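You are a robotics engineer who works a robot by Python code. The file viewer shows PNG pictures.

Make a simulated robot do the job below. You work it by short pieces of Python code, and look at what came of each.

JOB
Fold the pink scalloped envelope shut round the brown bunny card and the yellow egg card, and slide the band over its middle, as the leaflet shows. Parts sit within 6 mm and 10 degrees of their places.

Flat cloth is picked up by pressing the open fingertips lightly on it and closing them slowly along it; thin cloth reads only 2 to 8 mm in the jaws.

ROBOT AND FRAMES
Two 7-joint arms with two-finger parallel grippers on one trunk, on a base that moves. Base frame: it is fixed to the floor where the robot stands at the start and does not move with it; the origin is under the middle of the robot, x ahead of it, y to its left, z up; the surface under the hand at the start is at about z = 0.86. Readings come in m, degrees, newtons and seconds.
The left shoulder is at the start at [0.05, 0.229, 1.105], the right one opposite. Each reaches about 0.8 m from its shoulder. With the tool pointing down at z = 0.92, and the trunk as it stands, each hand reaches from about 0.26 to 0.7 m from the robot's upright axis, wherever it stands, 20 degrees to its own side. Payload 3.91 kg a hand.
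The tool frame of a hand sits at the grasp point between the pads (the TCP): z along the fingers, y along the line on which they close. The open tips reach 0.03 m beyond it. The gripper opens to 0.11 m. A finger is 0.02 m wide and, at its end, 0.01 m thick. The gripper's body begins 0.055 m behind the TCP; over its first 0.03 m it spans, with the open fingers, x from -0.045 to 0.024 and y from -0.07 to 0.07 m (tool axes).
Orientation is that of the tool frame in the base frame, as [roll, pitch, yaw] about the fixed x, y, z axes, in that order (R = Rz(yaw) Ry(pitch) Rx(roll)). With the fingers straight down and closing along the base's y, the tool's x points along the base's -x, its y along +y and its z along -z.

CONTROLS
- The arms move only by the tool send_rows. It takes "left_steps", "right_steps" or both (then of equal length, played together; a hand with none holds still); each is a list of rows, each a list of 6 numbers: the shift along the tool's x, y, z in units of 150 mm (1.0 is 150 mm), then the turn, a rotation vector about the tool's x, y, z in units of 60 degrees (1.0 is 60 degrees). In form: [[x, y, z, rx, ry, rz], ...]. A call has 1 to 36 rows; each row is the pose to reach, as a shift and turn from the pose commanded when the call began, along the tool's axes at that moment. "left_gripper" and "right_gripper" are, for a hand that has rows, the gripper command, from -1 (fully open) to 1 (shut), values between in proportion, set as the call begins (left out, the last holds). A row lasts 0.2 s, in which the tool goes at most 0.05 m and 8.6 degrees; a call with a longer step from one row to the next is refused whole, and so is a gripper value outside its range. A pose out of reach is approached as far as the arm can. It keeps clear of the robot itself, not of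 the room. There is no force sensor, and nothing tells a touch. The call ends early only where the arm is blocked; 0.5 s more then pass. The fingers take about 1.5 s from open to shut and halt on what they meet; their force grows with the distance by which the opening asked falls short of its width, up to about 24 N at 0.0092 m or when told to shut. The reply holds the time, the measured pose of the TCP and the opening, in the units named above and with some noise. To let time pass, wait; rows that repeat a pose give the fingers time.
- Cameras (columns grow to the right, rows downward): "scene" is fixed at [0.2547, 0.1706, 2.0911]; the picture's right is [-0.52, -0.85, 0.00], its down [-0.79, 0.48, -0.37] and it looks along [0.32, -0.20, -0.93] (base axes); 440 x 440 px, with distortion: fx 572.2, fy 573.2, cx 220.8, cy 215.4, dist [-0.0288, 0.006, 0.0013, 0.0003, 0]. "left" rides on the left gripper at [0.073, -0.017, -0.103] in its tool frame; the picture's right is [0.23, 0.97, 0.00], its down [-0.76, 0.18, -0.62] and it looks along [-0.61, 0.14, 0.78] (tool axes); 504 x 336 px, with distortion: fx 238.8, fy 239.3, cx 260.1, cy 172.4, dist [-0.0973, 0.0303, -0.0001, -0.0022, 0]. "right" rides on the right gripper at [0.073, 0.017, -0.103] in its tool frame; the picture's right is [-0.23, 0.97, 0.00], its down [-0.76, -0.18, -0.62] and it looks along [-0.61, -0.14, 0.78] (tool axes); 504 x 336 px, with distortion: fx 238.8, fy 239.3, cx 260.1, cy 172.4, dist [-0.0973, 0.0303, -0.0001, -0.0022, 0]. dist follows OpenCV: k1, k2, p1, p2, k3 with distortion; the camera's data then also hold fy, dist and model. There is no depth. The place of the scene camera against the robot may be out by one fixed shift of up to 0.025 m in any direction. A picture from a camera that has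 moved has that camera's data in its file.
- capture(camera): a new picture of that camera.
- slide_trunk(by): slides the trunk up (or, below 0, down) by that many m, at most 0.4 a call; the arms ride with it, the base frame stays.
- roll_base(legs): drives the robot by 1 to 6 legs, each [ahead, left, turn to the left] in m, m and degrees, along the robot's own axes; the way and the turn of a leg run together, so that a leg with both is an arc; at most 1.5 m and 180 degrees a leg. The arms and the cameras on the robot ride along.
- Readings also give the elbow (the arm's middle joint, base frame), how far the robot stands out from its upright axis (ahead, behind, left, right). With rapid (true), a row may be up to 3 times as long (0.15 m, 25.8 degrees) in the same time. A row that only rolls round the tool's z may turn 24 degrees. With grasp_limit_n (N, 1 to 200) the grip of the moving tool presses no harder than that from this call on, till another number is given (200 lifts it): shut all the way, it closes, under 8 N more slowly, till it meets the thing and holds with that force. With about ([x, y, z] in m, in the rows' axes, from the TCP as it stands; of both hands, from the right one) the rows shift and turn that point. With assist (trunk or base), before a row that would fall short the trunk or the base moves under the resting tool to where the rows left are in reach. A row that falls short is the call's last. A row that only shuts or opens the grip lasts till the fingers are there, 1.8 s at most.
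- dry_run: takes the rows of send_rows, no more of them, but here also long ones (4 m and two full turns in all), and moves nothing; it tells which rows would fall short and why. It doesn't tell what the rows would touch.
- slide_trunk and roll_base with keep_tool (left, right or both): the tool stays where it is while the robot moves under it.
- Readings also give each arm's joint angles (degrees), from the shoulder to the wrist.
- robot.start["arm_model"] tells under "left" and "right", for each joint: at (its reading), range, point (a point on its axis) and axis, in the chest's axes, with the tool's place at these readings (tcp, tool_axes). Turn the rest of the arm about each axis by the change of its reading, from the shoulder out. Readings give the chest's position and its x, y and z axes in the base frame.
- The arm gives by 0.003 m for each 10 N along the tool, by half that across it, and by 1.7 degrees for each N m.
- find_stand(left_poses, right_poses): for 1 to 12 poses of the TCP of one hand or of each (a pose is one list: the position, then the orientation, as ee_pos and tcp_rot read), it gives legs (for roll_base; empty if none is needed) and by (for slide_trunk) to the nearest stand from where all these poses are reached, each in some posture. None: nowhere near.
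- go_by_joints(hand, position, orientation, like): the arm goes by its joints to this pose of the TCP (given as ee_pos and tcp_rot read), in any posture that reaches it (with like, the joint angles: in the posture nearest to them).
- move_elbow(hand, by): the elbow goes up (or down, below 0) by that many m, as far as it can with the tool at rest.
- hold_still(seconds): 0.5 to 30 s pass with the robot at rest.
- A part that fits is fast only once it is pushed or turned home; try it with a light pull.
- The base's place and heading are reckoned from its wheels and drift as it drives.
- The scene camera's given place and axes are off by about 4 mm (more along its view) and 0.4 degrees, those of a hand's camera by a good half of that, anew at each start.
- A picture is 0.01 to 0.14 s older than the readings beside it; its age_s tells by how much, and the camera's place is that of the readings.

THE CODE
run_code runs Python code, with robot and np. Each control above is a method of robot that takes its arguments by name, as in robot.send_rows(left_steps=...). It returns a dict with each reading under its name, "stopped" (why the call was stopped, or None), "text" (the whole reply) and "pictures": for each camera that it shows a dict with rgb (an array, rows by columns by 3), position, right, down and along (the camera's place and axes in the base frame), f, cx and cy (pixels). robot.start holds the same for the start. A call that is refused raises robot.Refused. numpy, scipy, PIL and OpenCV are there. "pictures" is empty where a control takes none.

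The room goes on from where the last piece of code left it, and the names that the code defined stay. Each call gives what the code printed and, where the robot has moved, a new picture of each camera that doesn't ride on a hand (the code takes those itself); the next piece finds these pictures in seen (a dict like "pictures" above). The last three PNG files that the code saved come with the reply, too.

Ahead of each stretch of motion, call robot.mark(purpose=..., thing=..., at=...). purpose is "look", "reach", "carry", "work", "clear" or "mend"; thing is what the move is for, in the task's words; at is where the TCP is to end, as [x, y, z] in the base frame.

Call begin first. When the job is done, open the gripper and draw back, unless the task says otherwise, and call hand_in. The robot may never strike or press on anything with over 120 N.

Request:
begin()

```text
The code runs in /workdir/runs/start0.
t: 0.0
left_ee_pos: [0.5095, 0.1738, 1.1695]
left_tcp_rot: [180.0, 0.0, -180.0]
left_grip_width: 0.1099
left_joint angles: [114.8, 27.2, -82.5, 68.1, -75.2, 115.2, -134.2]
left_elbow: [0.3074, 0.3542, 1.2265]
right_ee_pos: [0.3927, -0.2777, 1.1166]
right_tcp_rot: [-180.0, 0.0, 179.9]
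right_grip_width: 0.1099
right_joint angles: [-19.3, 134.7, 35.3, 105.7, -47.7, 86.1, -144.2]
right_elbow: [0.1432, -0.4431, 1.3155]
trunk travel left (down, up): [-0.325, 0.178]
robot x, y, heading: [-0.0013, -0.0013, -0.2]
stands out: [0.557, 0.295, 0.42, 0.516]
chest position: [-0.0001, -0.0004, 1.1041]
chest axes: [[1.0, 0.0, 0.0], [0.0, 1.0, 0.0], [0.0, 0.0, 1.0]]
at 0 s; pictures: scene
```

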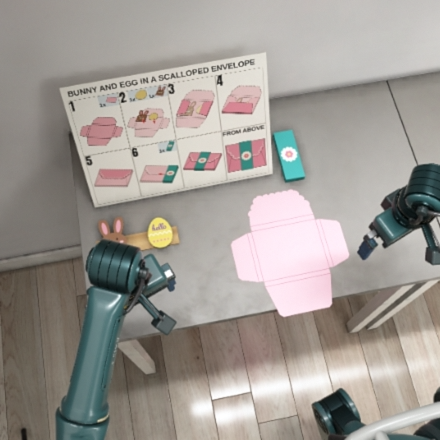

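```python
from PIL import Image
import cv2, json
print(robot.start.keys())
print(robot.start['text'])
print(robot.start['arm_model'])
pics={}
for c in ['scene','left','right']:
    r=robot.capture(camera=c)
    p=r['pictures'][c]; pics[c]=p
    print({k:v for k,v in p.items() if k!='rgb'})
    im=Image.fromarray(p['rgb']); im=im.resize((im.width*3,im.height*3),Image.LANCZOS); im.save(c+'.png')
```

```text
dict_keys(['stopped', 'text', 't', 'left_ee_pos', 'left_tcp_rot', 'left_grip_width', 'left_joint angles', 'left_elbow', 'right_ee_pos', 'right_tcp_rot', 'right_grip_width', 'right_joint angles', 'right_elbow', 'trunk travel left (down, up)', 'robot x, y, heading', 'stands out', 'chest position', 'chest axes', 'pictures', 'arm_model'])
t: 0.0
left_ee_pos: [0.5095, 0.1738, 1.1695]
left_tcp_rot: [180.0, 0.0, -180.0]
left_grip_width: 0.1099
left_joint angles: [114.8, 27.2, -82.5, 68.1, -75.2, 115.2, -134.2]
left_elbow: [0.3074, 0.3542, 1.2265]
right_ee_pos: [0.3927, -0.2777, 1.1166]
right_tcp_rot: [-180.0, 0.0, 179.9]
right_grip_width: 0.1099
right_joint angles: [-19.3, 134.7, 35.3, 105.7, -47.7, 86.1, -144.2]
right_elbow: [0.1432, -0.4431, 1.3155]
trunk travel left (down, up): [-0.325, 0.178]
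robot x, y, heading: [-0.0013, -0.0013, -0.2]
stands out: [0.557, 0.295, 0.42, 0.516]
chest position: [-0.0001, -0.0004, 1.1041]
chest axes: [[1.0, 0.0, 0.0], [0.0, 1.0, 0.0], [0.0, 0.0, 1.0]]
{'left': {'at': [114.8, 27.23, -82.51, 68.14, -75.18, 115.16, -134.24], 'range': [[-66.0, 170.0], [-23.0, 147.0], [-147.0, 147.0], [2.0, 144.0], [-164.0, 164.0], [-115.0, 115.0], [-172.0, 172.0]], 'point': [[0.05, 0.1646, 0.0], [0.05, 0.229, 0.0], [0.1251, 0.2715, 0.0347], [0.3074, 0.3532, 0.1218], [0.3804, 0.3061, 0.1672], [0.5093, 0.1739, 0.254], [0.5093, 0.1739, 0.199]], 'axis': [[0.0, -1.0, 0.0], [-0.4194, 0.0, 0.9078], [-0.8072, -0.4575, -0.3729], [0.47, -0.1159, -0.875], [-0.632, 0.6479, -0.4253], [0.7159, 0.6982, -0.0002], [0.0001, 0.0002, 1.0]], 'slides': [False, False, False, False, False, False, False], 'tcp': [0.5093, 0.1738, 0.064], 'tool_axes': [[-1.0, -0.0007, 0.0001], [-0.0007, 1.0, -0.0002], [-0.0001, -0.0002, -1.0]]}, 'right': {'at': [-19.31, 134.74, 35.3, 105.73, -47.69, 86.14, -144.18], 'range': [[-66.0, 170.0], [-23.0, 147.0], [-147.0, 147.0], [2.0, 144.0], [-164.0, 164.0], [-115.0, 115.0], [-172.0, 172.0]], 'point': [[0.05, -0.1646, 0.0], [0.05, -0.229, 0.0], [0.0716, -0.2951, 0.0618], [0.1403, -0.441, 0.2083], [0.2273, -0.3964, 0.2153], [0.3923, -0.2773, 0.2016], [0.3923, -0.2773, 0.1466]], 'axis': [[0.0, -1.0, 0.0], [-0.9438, 0.0, 0.3306], [0.2327, -0.7103, 0.6644], [-0.3537, 0.5745, 0.7381], [0.809, 0.5841, -0.0669], [-0.5853, 0.8108, 0.0003], [0.0001, 0.0004, -1.0]], 'slides': [False, False, False, False, False, False, False], 'tcp': [0.3924, -0.2772, 0.0116], 'tool_axes': [[-1.0, -0.0001, -0.0001], [-0.0001, 1.0, 0.0004], [0.0001, 0.0004, -1.0]]}}
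{'position': array([0.2547, 0.1706, 2.0911]), 'right': array([-0.5207, -0.8538,  0.    ]), 'down': array([-0.7915,  0.4827, -0.3748]), 'along': array([ 0.32  , -0.1952, -0.9271]), 'f': 572.2, 'cx': 220.8, 'cy': 215.4, 'fy': 573.2, 'dist': array([-0.0288,  0.006 ,  0.0013,  0.0003,  0.    ]), 'model': 'radial', 'age_s': 0.031}
{'position': array([0.4368, 0.1559, 1.2726]), 'right': array([-2.260e-01,  9.742e-01, -7.000e-04]), 'down': array([0.7621, 0.1772, 0.6227]), 'along': array([ 0.6067,  0.1402, -0.7824]), 'f': 238.8, 'cx': 260.1, 'cy': 172.4, 'fy': 239.3, 'dist': array([-0.0973,  0.0303, -0.0001, -0.0022,  0.    ]), 'model': 'radial', 'age_s': 0.028}
{'position': array([ 0.3187, -0.2594,  1.2201]), 'right': array([ 0.2265,  0.974 , -0.    ]), 'down': array([ 0.7628, -0.1774,  0.6219]), 'along': array([ 0.6058, -0.1409, -0.7831]), 'f': 238.8, 'cx': 260.1, 'cy': 172.4, 'fy': 239.3, 'dist': array([-0.0973,  0.0303, -0.0001, -0.0022,  0.    ]), 'model': 'radial', 'age_s': 0.032}
at 0 s; pictures: scene.png, left.png, right.png
```

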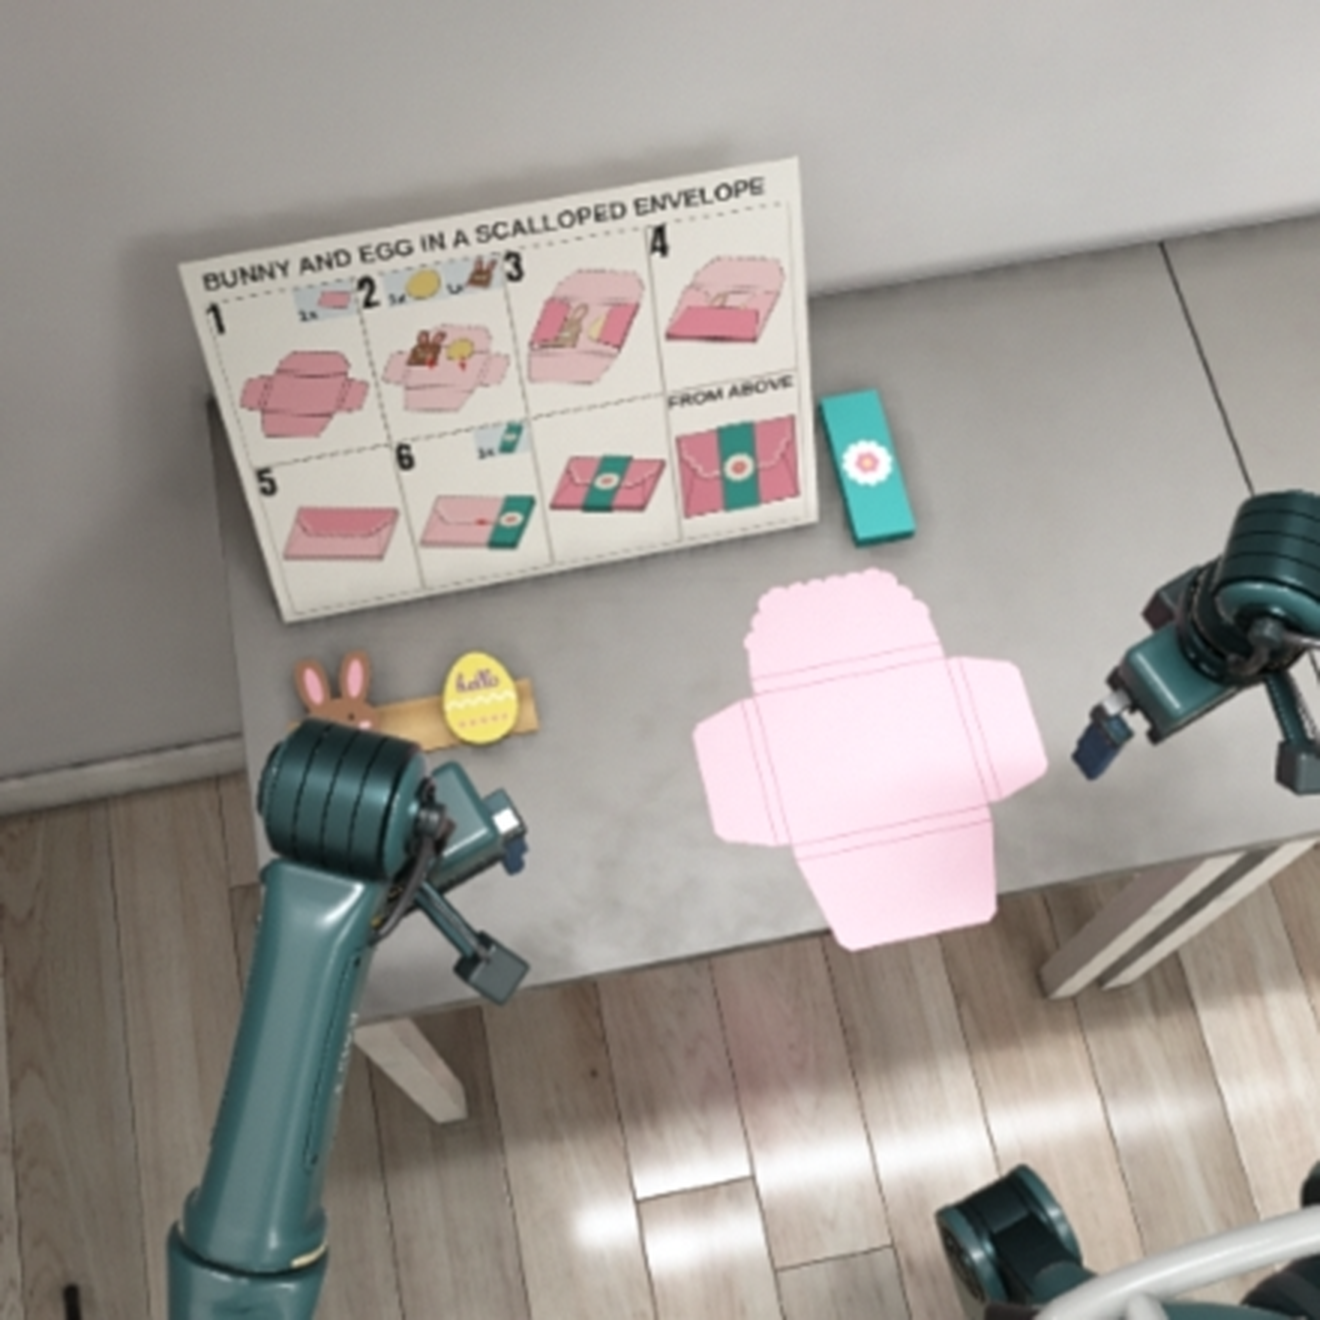

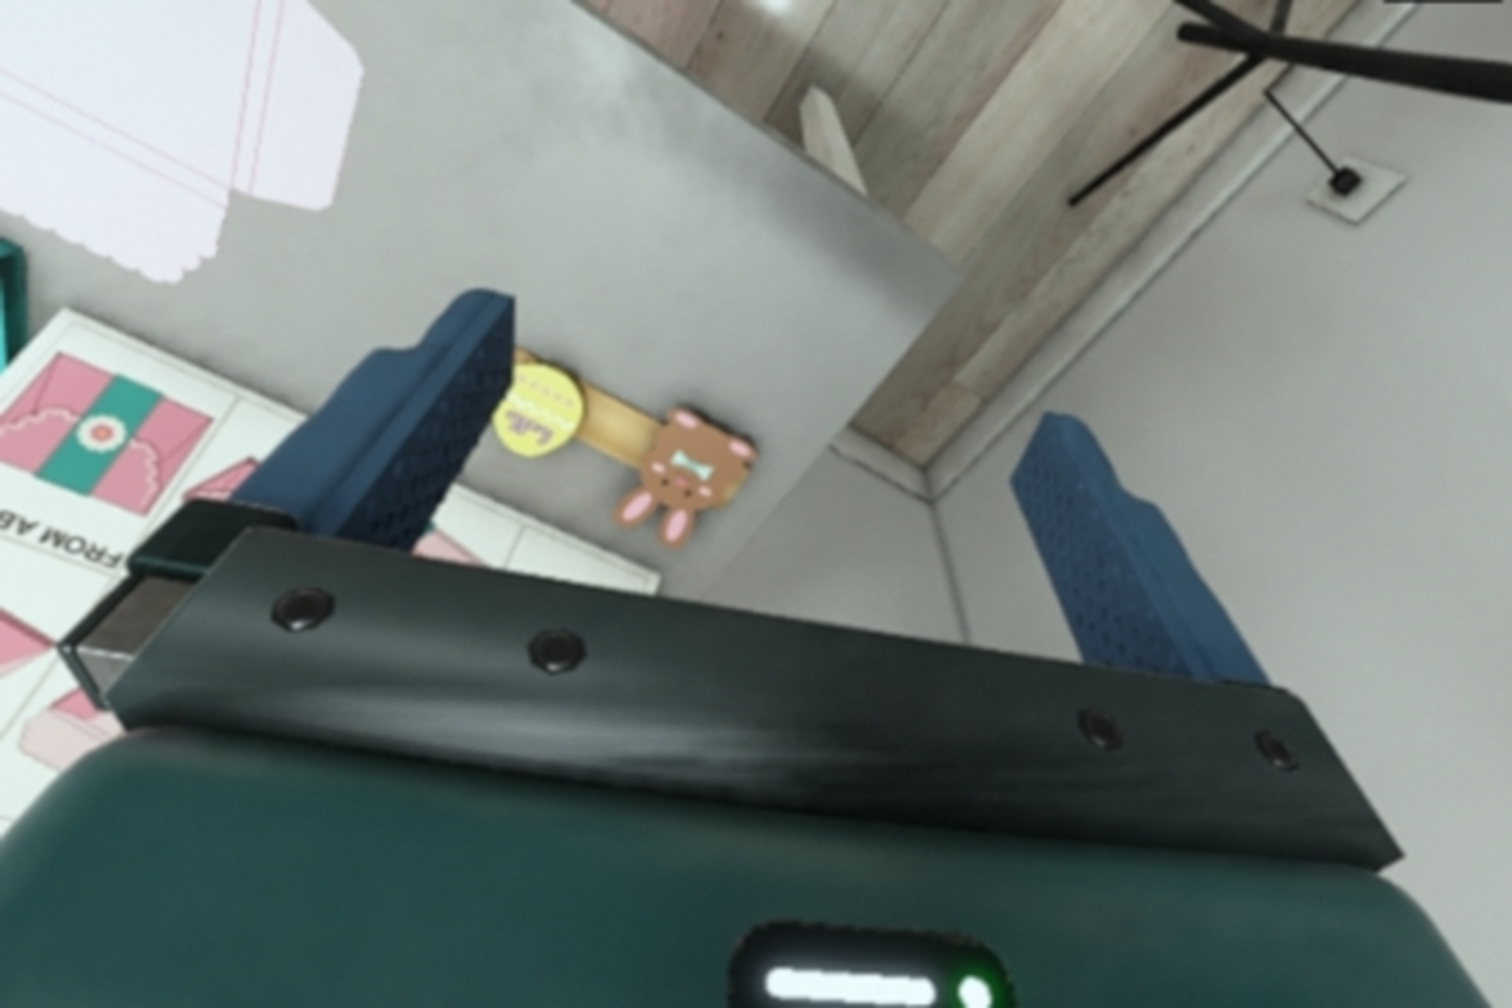

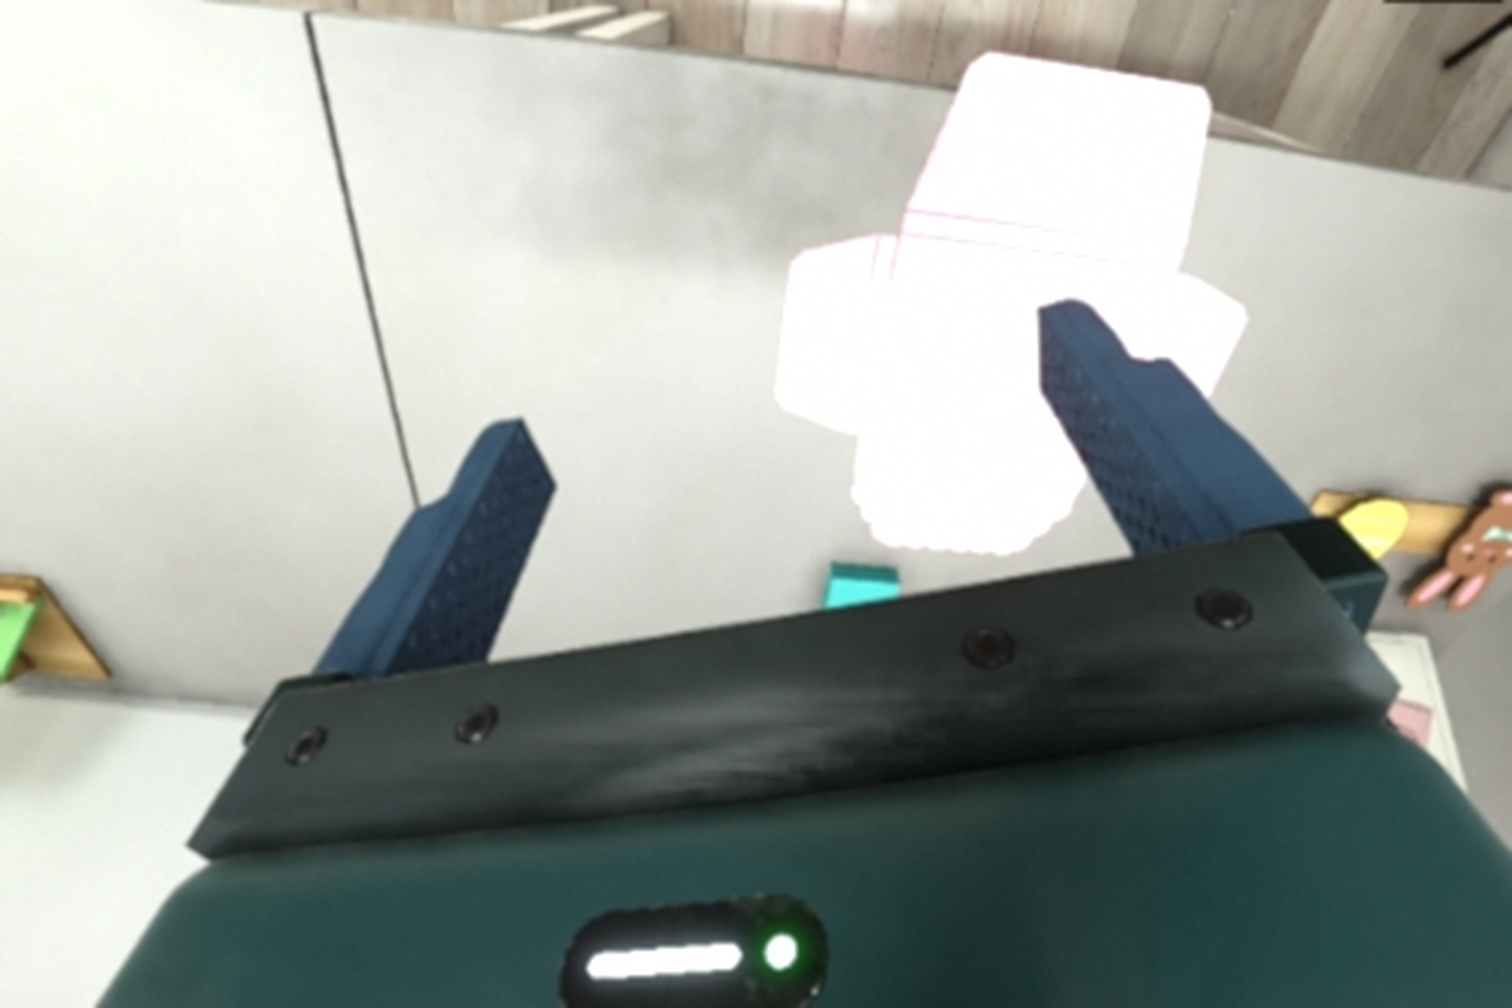

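```python
def cap(c,n=1):
    acc=None
    for i in range(n):
        p=robot.capture(camera=c)['pictures'][c]
        acc=p['rgb'].astype(float) if acc is None else acc+p['rgb']
    p=dict(p); p['rgb']=np.clip(acc/n+0.5,0,255).astype(np.uint8); p['rgbf']=acc/n
    return p
def KD(p):
    K=np.array([[p['f'],0,p['cx']],[0,p.get('fy',p['f']),p['cy']],[0,0,1.]])
    return K,np.array(p['dist'],float)
def Rc(p):
    M=np.array([p['right'],p['down'],p['along']],float)
    U,S,Vt=np.linalg.svd(M); return U@Vt
def proj(p,X):
    X=np.atleast_2d(np.array(X,float)); K,D=KD(p)
    c=(X-p['position'])@Rc(p).T
    x=c[:,0]/c[:,2]; y=c[:,1]/c[:,2]; r2=x*x+y*y
    k1,k2,p1,p2,k3=D
    rad=1+k1*r2+k2*r2*r2+k3*r2**3
    xd=x*rad+2*p1*x*y+p2*(r2+2*x*x); yd=y*rad+p1*(r2+2*y*y)+2*p2*x*y
    uv=np.stack([K[0,0]*xd+K[0,2],K[1,1]*yd+K[1,2]],1)
    uv[c[:,2]<=0]=-1e4
    return uv
def ray(p,uv):
    K,D=KD(p); uv=np.atleast_2d(np.array(uv,float))
    n=cv2.undistortPointsIter(uv.reshape(-1,1,2),K,D,None,None,(cv2.TERM_CRITERIA_COUNT|cv2.TERM_CRITERIA_EPS,100,1e-9)).reshape(-1,2)
    d=np.c_[n,np.ones(len(n))]@Rc(p); return d/np.linalg.norm(d,axis=1,keepdims=True)
def onz(p,uv,z):
    d=ray(p,uv); t=(z-p['position'][2])/d[:,2]; return p['position']+d*t[:,None]
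def tri(obs):
    A=np.zeros((3,3)); b=np.zeros(3)
    for p,uv in obs:
        d=ray(p,uv)[0]; M=np.eye(3)-np.outer(d,d); A+=M; b+=M@p['position']
    X=np.linalg.solve(A,b)
    return X,[np.round(proj(p,X)[0]-np.array(uv),1) for p,uv in obs]
def crop(p,box,s,name,gamma=1):
    x0,y0,x1,y1=box
    a=p['rgb'][y0:y1,x0:x1]
    if gamma!=1: a=(255*(a/255.)**gamma).astype(np.uint8)
    im=Image.fromarray(a).resize(((x1-x0)*s,(y1-y0)*s),Image.BICUBIC); im.save(name)
S0=cap('scene',12); L0=cap('left',6); R0=cap('right',6)
src=np.float32([[59,88],[266,52],[272.5,174],[95,207]])
dst=np.float32([[0,0],[1600,0],[1600,1050],[0,1050]])
H=cv2.getPerspectiveTransform(src,dst)
w=cv2.warpPerspective(S0['rgbf'].astype(np.float32),H,(1600,1050),flags=cv2.INTER_CUBIC)
w=w+1.0*(w-cv2.GaussianBlur(w,(0,0),6))
Image.fromarray(np.clip(w,0,255).astype(np.uint8)).save('leaf.png')
crop(S0,(215,110,365,330),6,'a.png')
crop(L0,(0,0,280,200),6,'b.png')
```

```text
at 0 s; pictures: leaf.png, a.png, b.png
```

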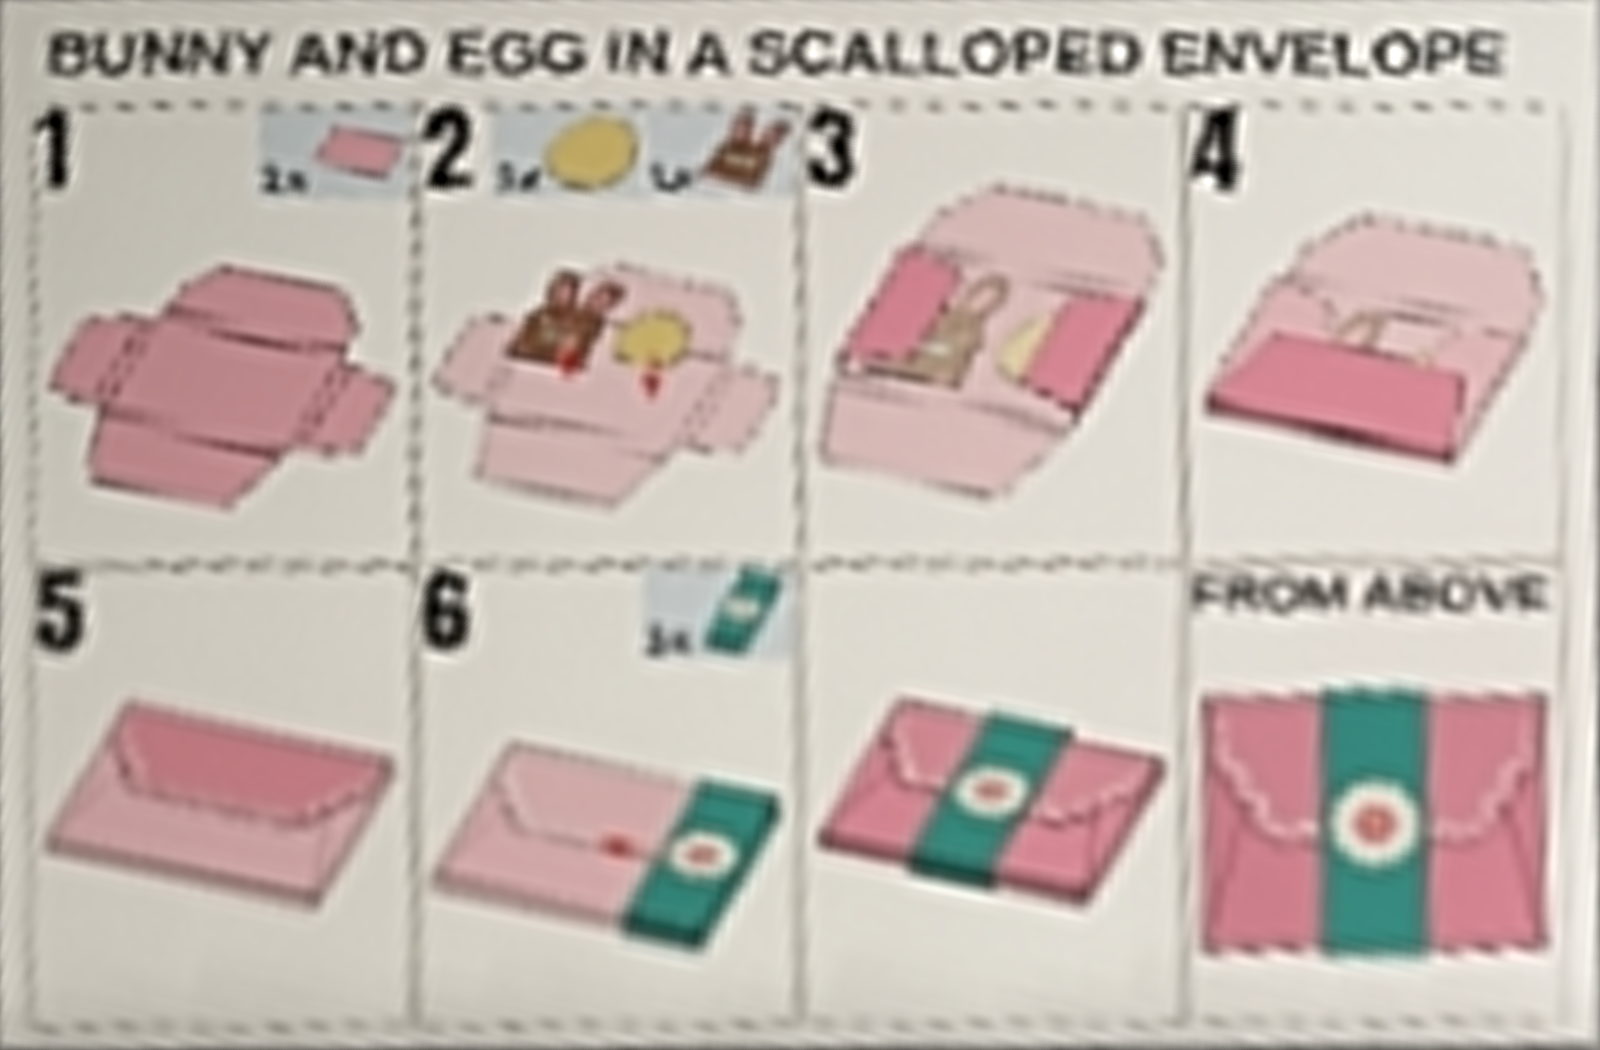

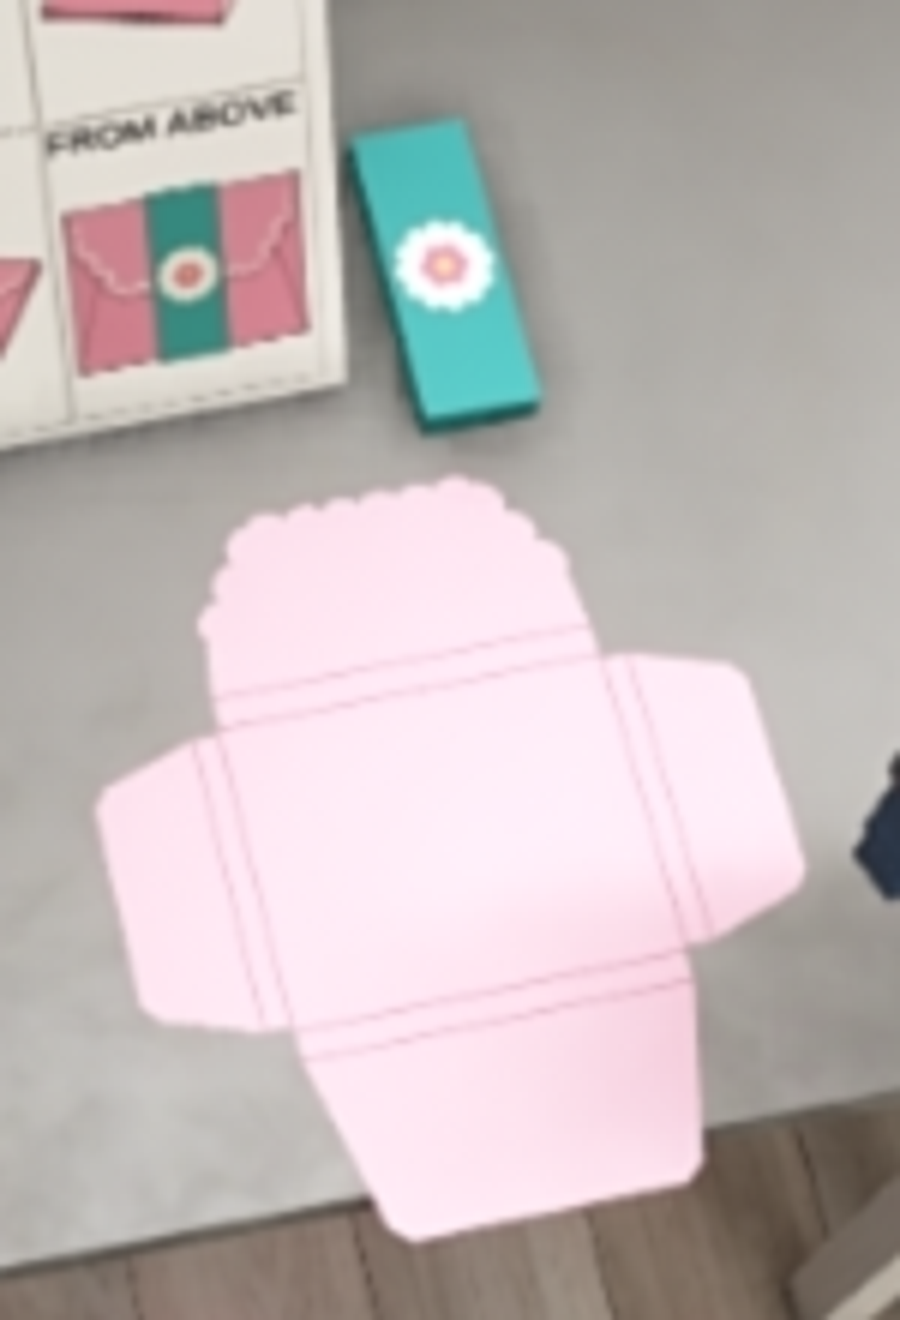

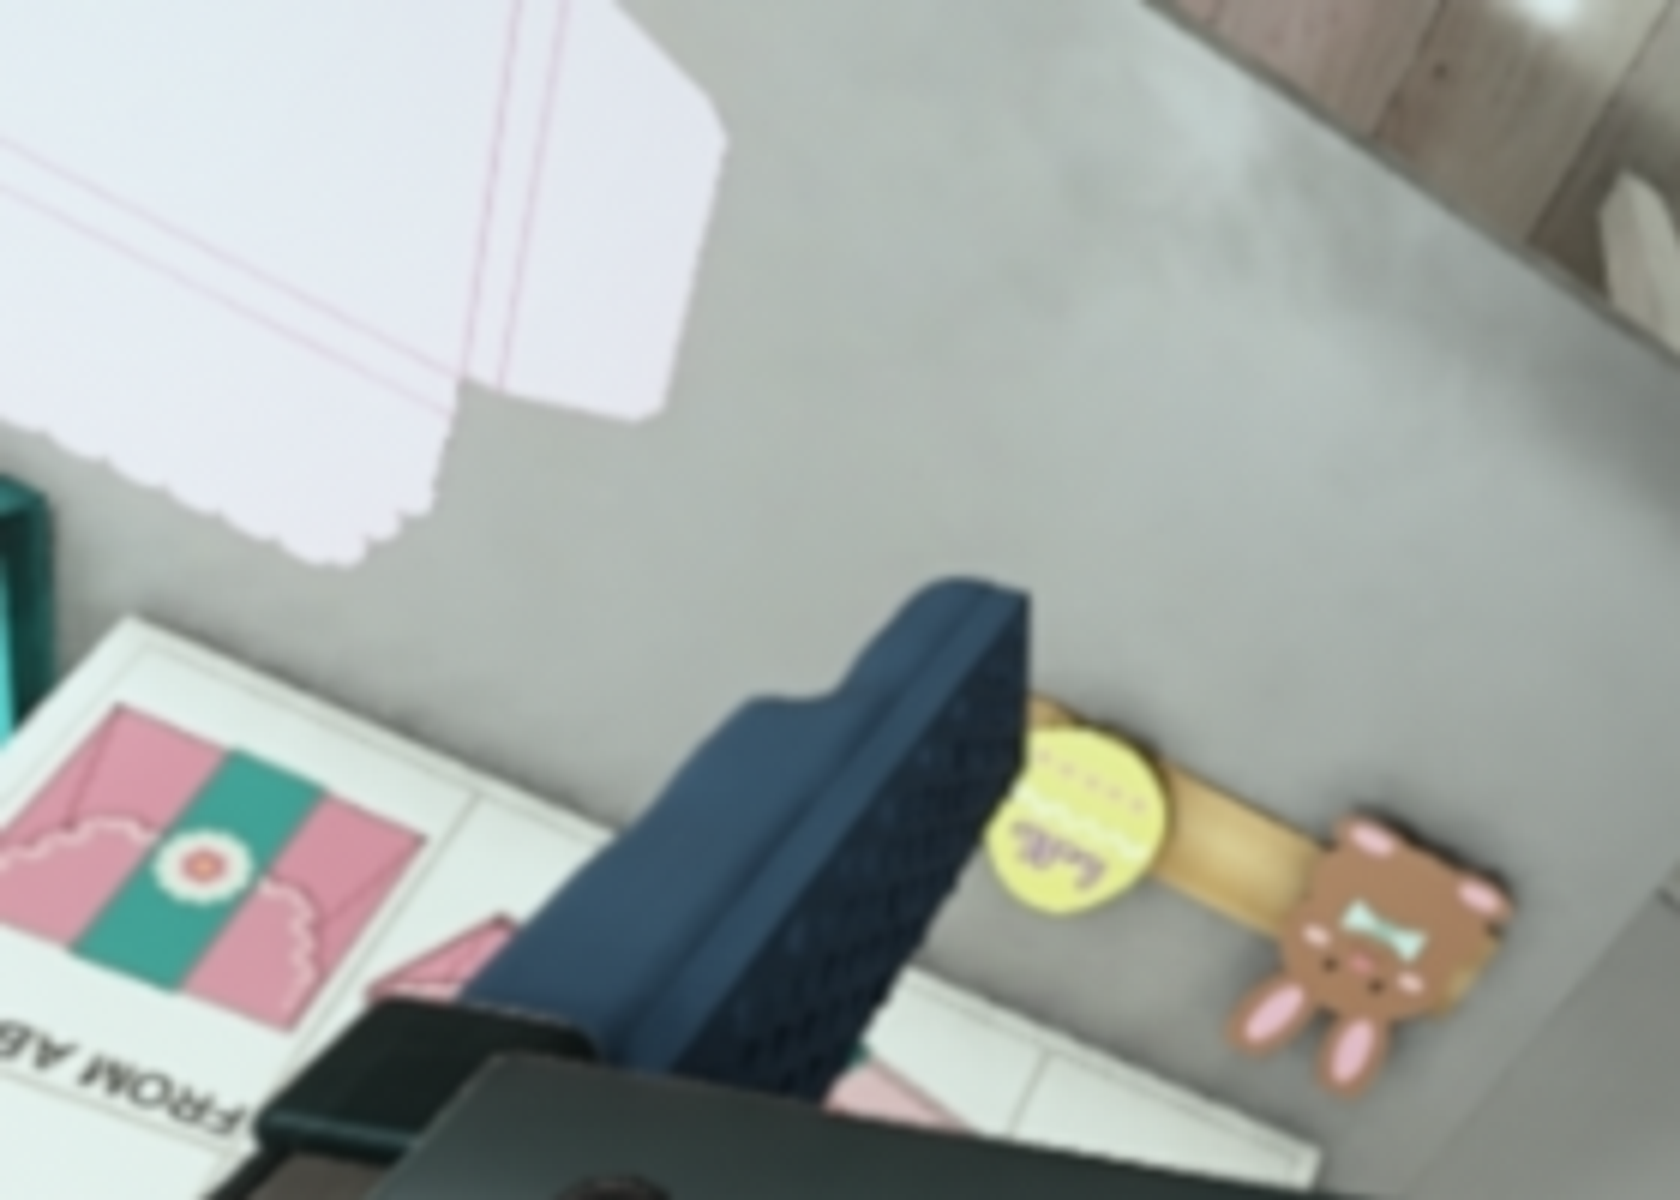

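```python
def ortho(p,o,ex,ey,ur,vr,z,res=0.0005,grid=0.02,gamma=1,name=None):
    # picture: up = ex, left = ey ; u range along ex, v range along ey
    us=np.arange(ur[1],ur[0],-res); vs=np.arange(vr[1],vr[0],-res)
    U,V=np.meshgrid(us,vs,indexing='ij')
    X=np.array([o[0],o[1],z])+U[...,None]*np.array(ex)+V[...,None]*np.array(ey)
    uv=proj(p,X.reshape(-1,3)).reshape(U.shape+(2,)).astype(np.float32)
    im=cv2.remap(p['rgb'],uv[...,0],uv[...,1],cv2.INTER_CUBIC)
    if gamma!=1: im=(255*(im/255.)**gamma).astype(np.uint8)
    im=np.ascontiguousarray(im)
    if grid:
        ov=im.copy()
        for u in np.arange(np.ceil(ur[0]/grid)*grid,ur[1],grid):
            r=int(round((ur[1]-u)/res)); cv2.line(ov,(0,r),(im.shape[1],r),(0,0,255),1); 
        for v in np.arange(np.ceil(vr[0]/grid)*grid,vr[1],grid):
            c=int(round((vr[1]-v)/res)); cv2.line(ov,(c,0),(c,im.shape[0]),(0,0,255),1); 
        im=cv2.addWeighted(ov,0.25,im,0.75,0)
        for u in np.arange(np.ceil(ur[0]/grid)*grid,ur[1],grid):
            r=int(round((ur[1]-u)/res)); cv2.putText(im,'%d'%round(u*1000),(2,r-2),0,0.4,(200,0,0),1)
        for v in np.arange(np.ceil(vr[0]/grid)*grid,vr[1],grid):
            c=int(round((vr[1]-v)/res)); cv2.putText(im,'%d'%round(v*1000),(c+2,12),0,0.4,(200,0,0),1)
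    if name: Image.fromarray(im).save(name)
    return im
for p,n in [(S0,'a.png'),(L0,'b.png'),(R0,'c.png')]:
    ortho(p,[0,0],[1,0,0],[0,1,0],(0.2,0.85),(-0.45,0.4),0.86,res=0.0006,grid=0.05,name=n)
```

```text
at 0 s; pictures: a.png, b.png, c.png
```

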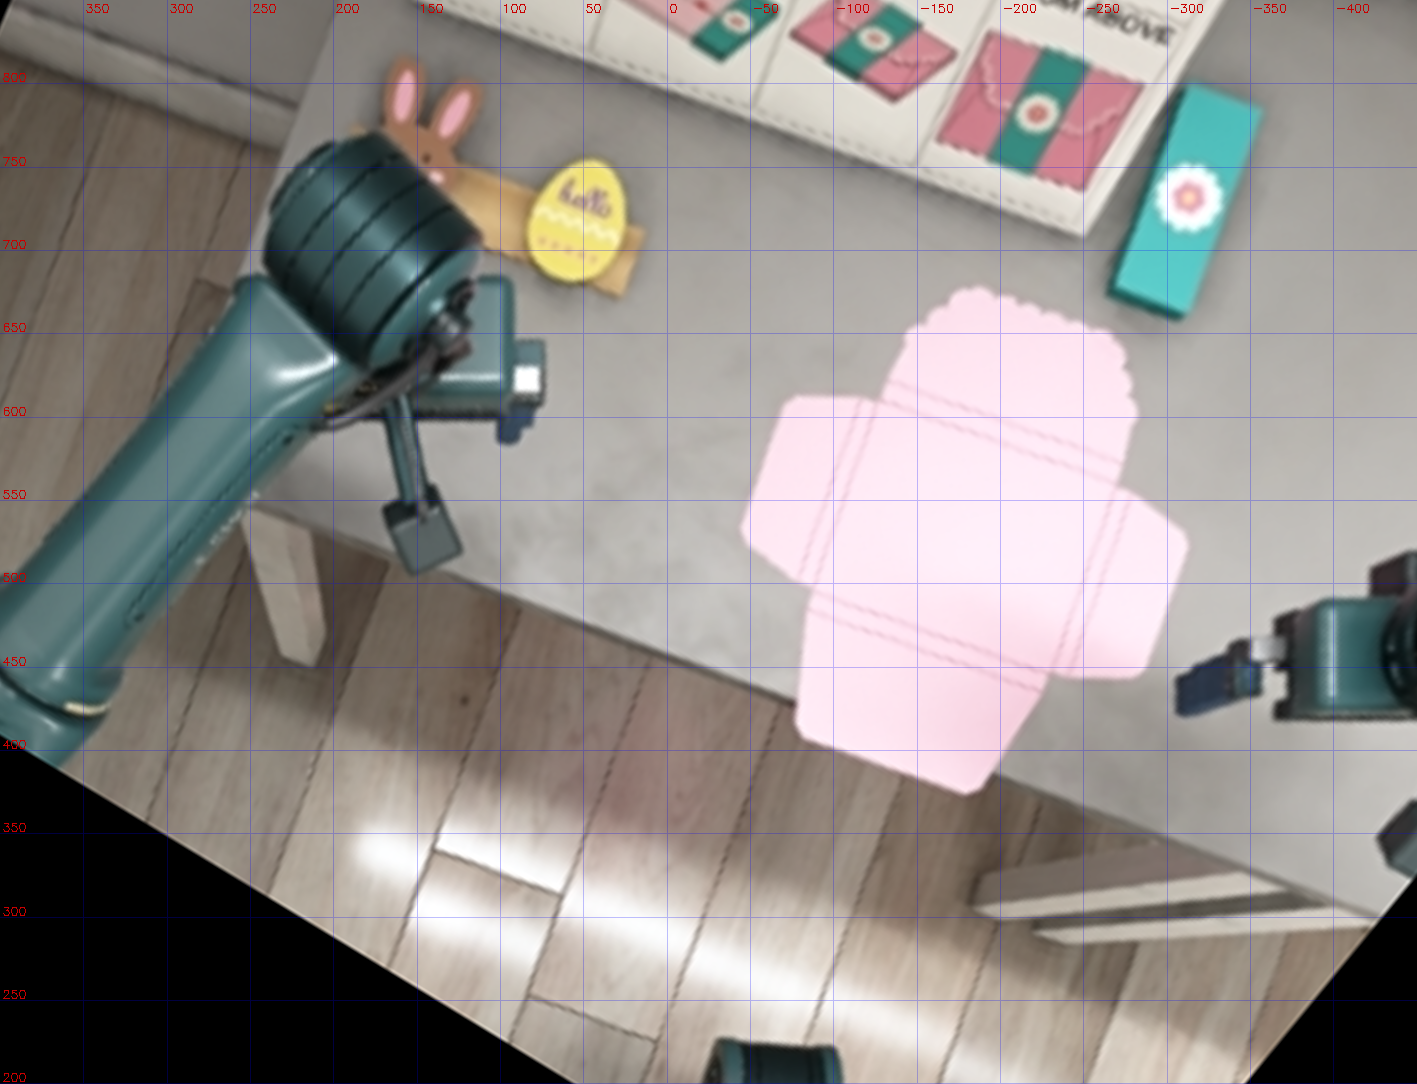

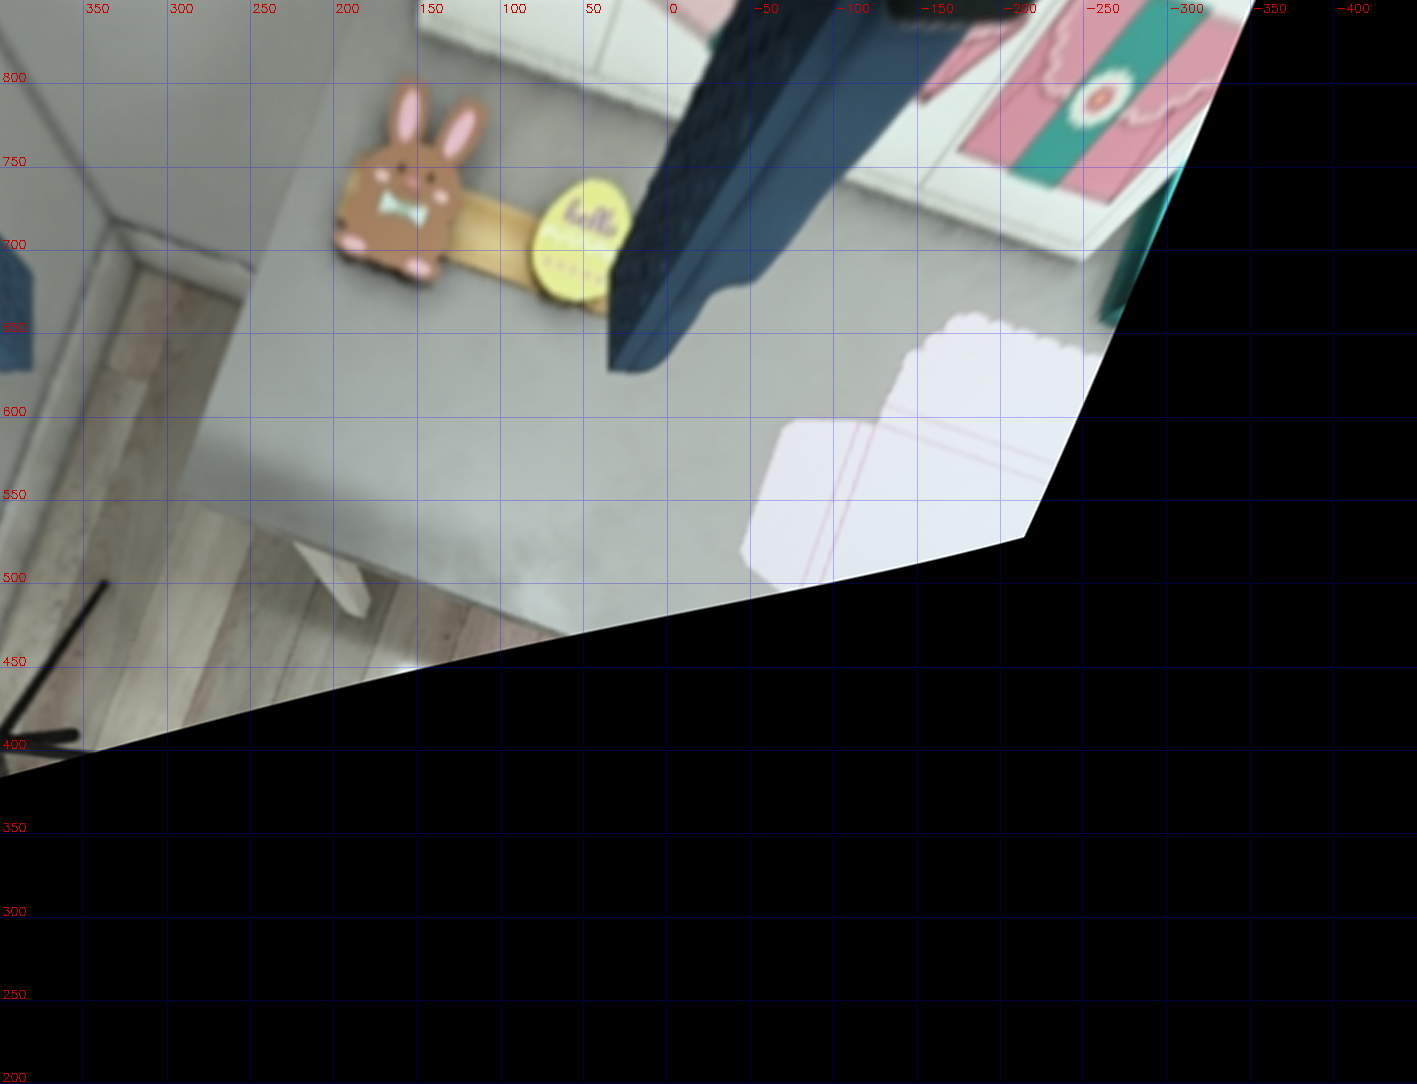

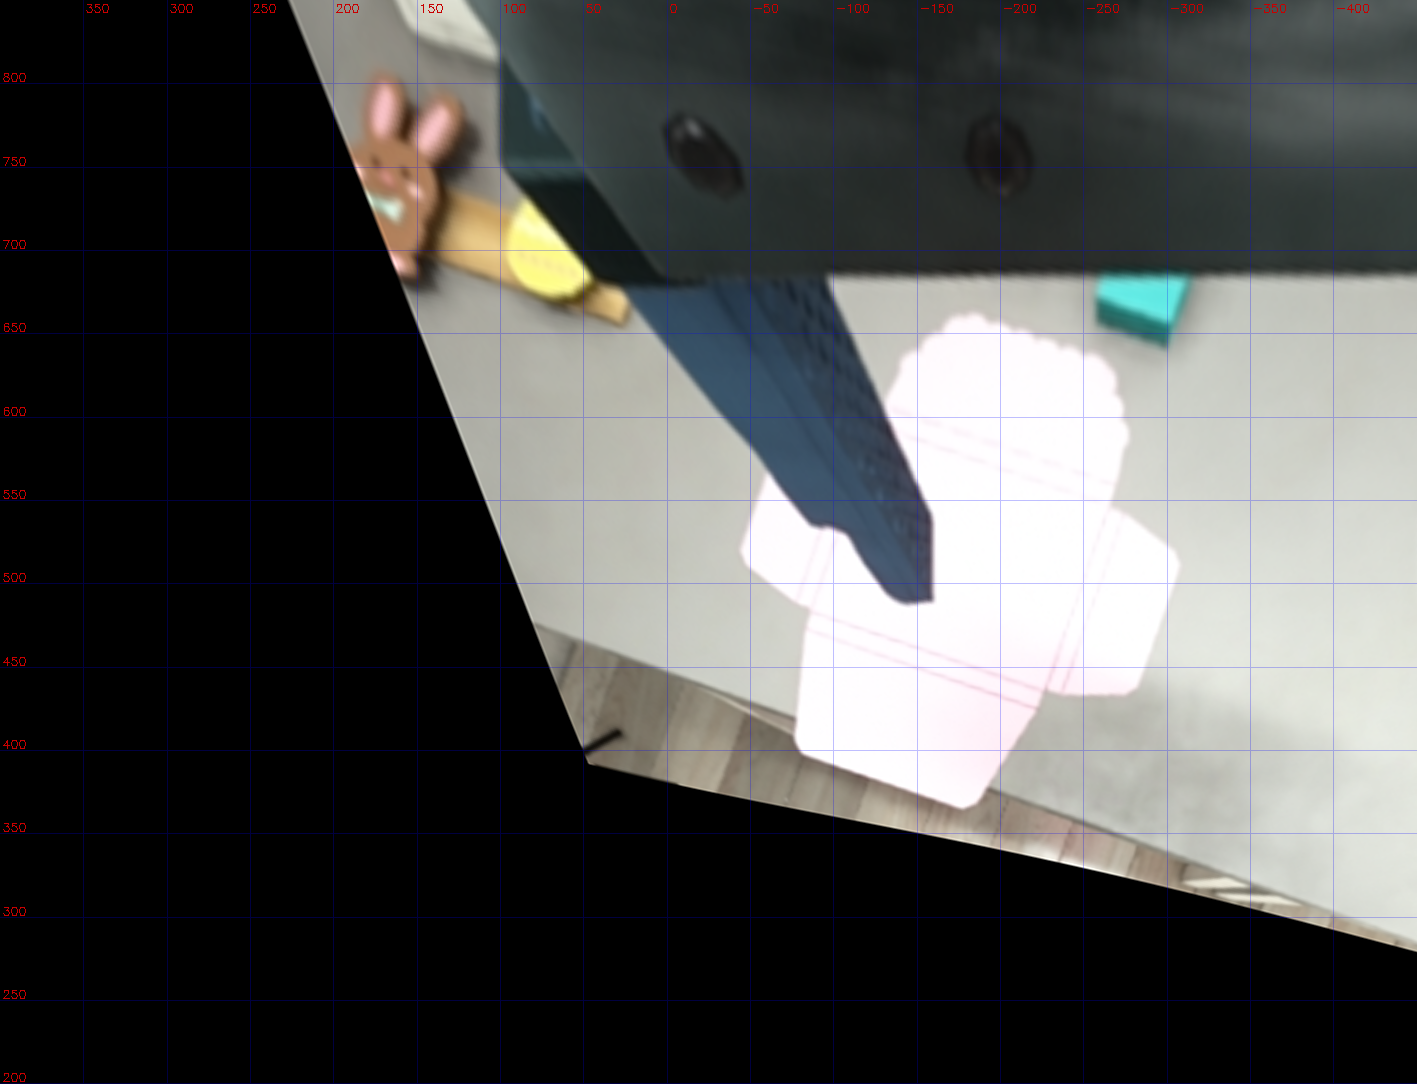

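```python
th=np.radians(-18.7)
EU=np.array([np.cos(th),np.sin(th),0]); EV=np.array([-np.sin(th),np.cos(th),0])
for p,n,g in [(S0,'a.png',2),(L0,'b.png',2),(R0,'c.png',4)]:
    ortho(p,[0,0],EU,EV,(0.38,0.72),(-0.16,0.16),0.86,res=0.00025,grid=0.02,name=n,gamma=g)
```

```text
at 0 s; pictures: a.png, b.png, c.png
```

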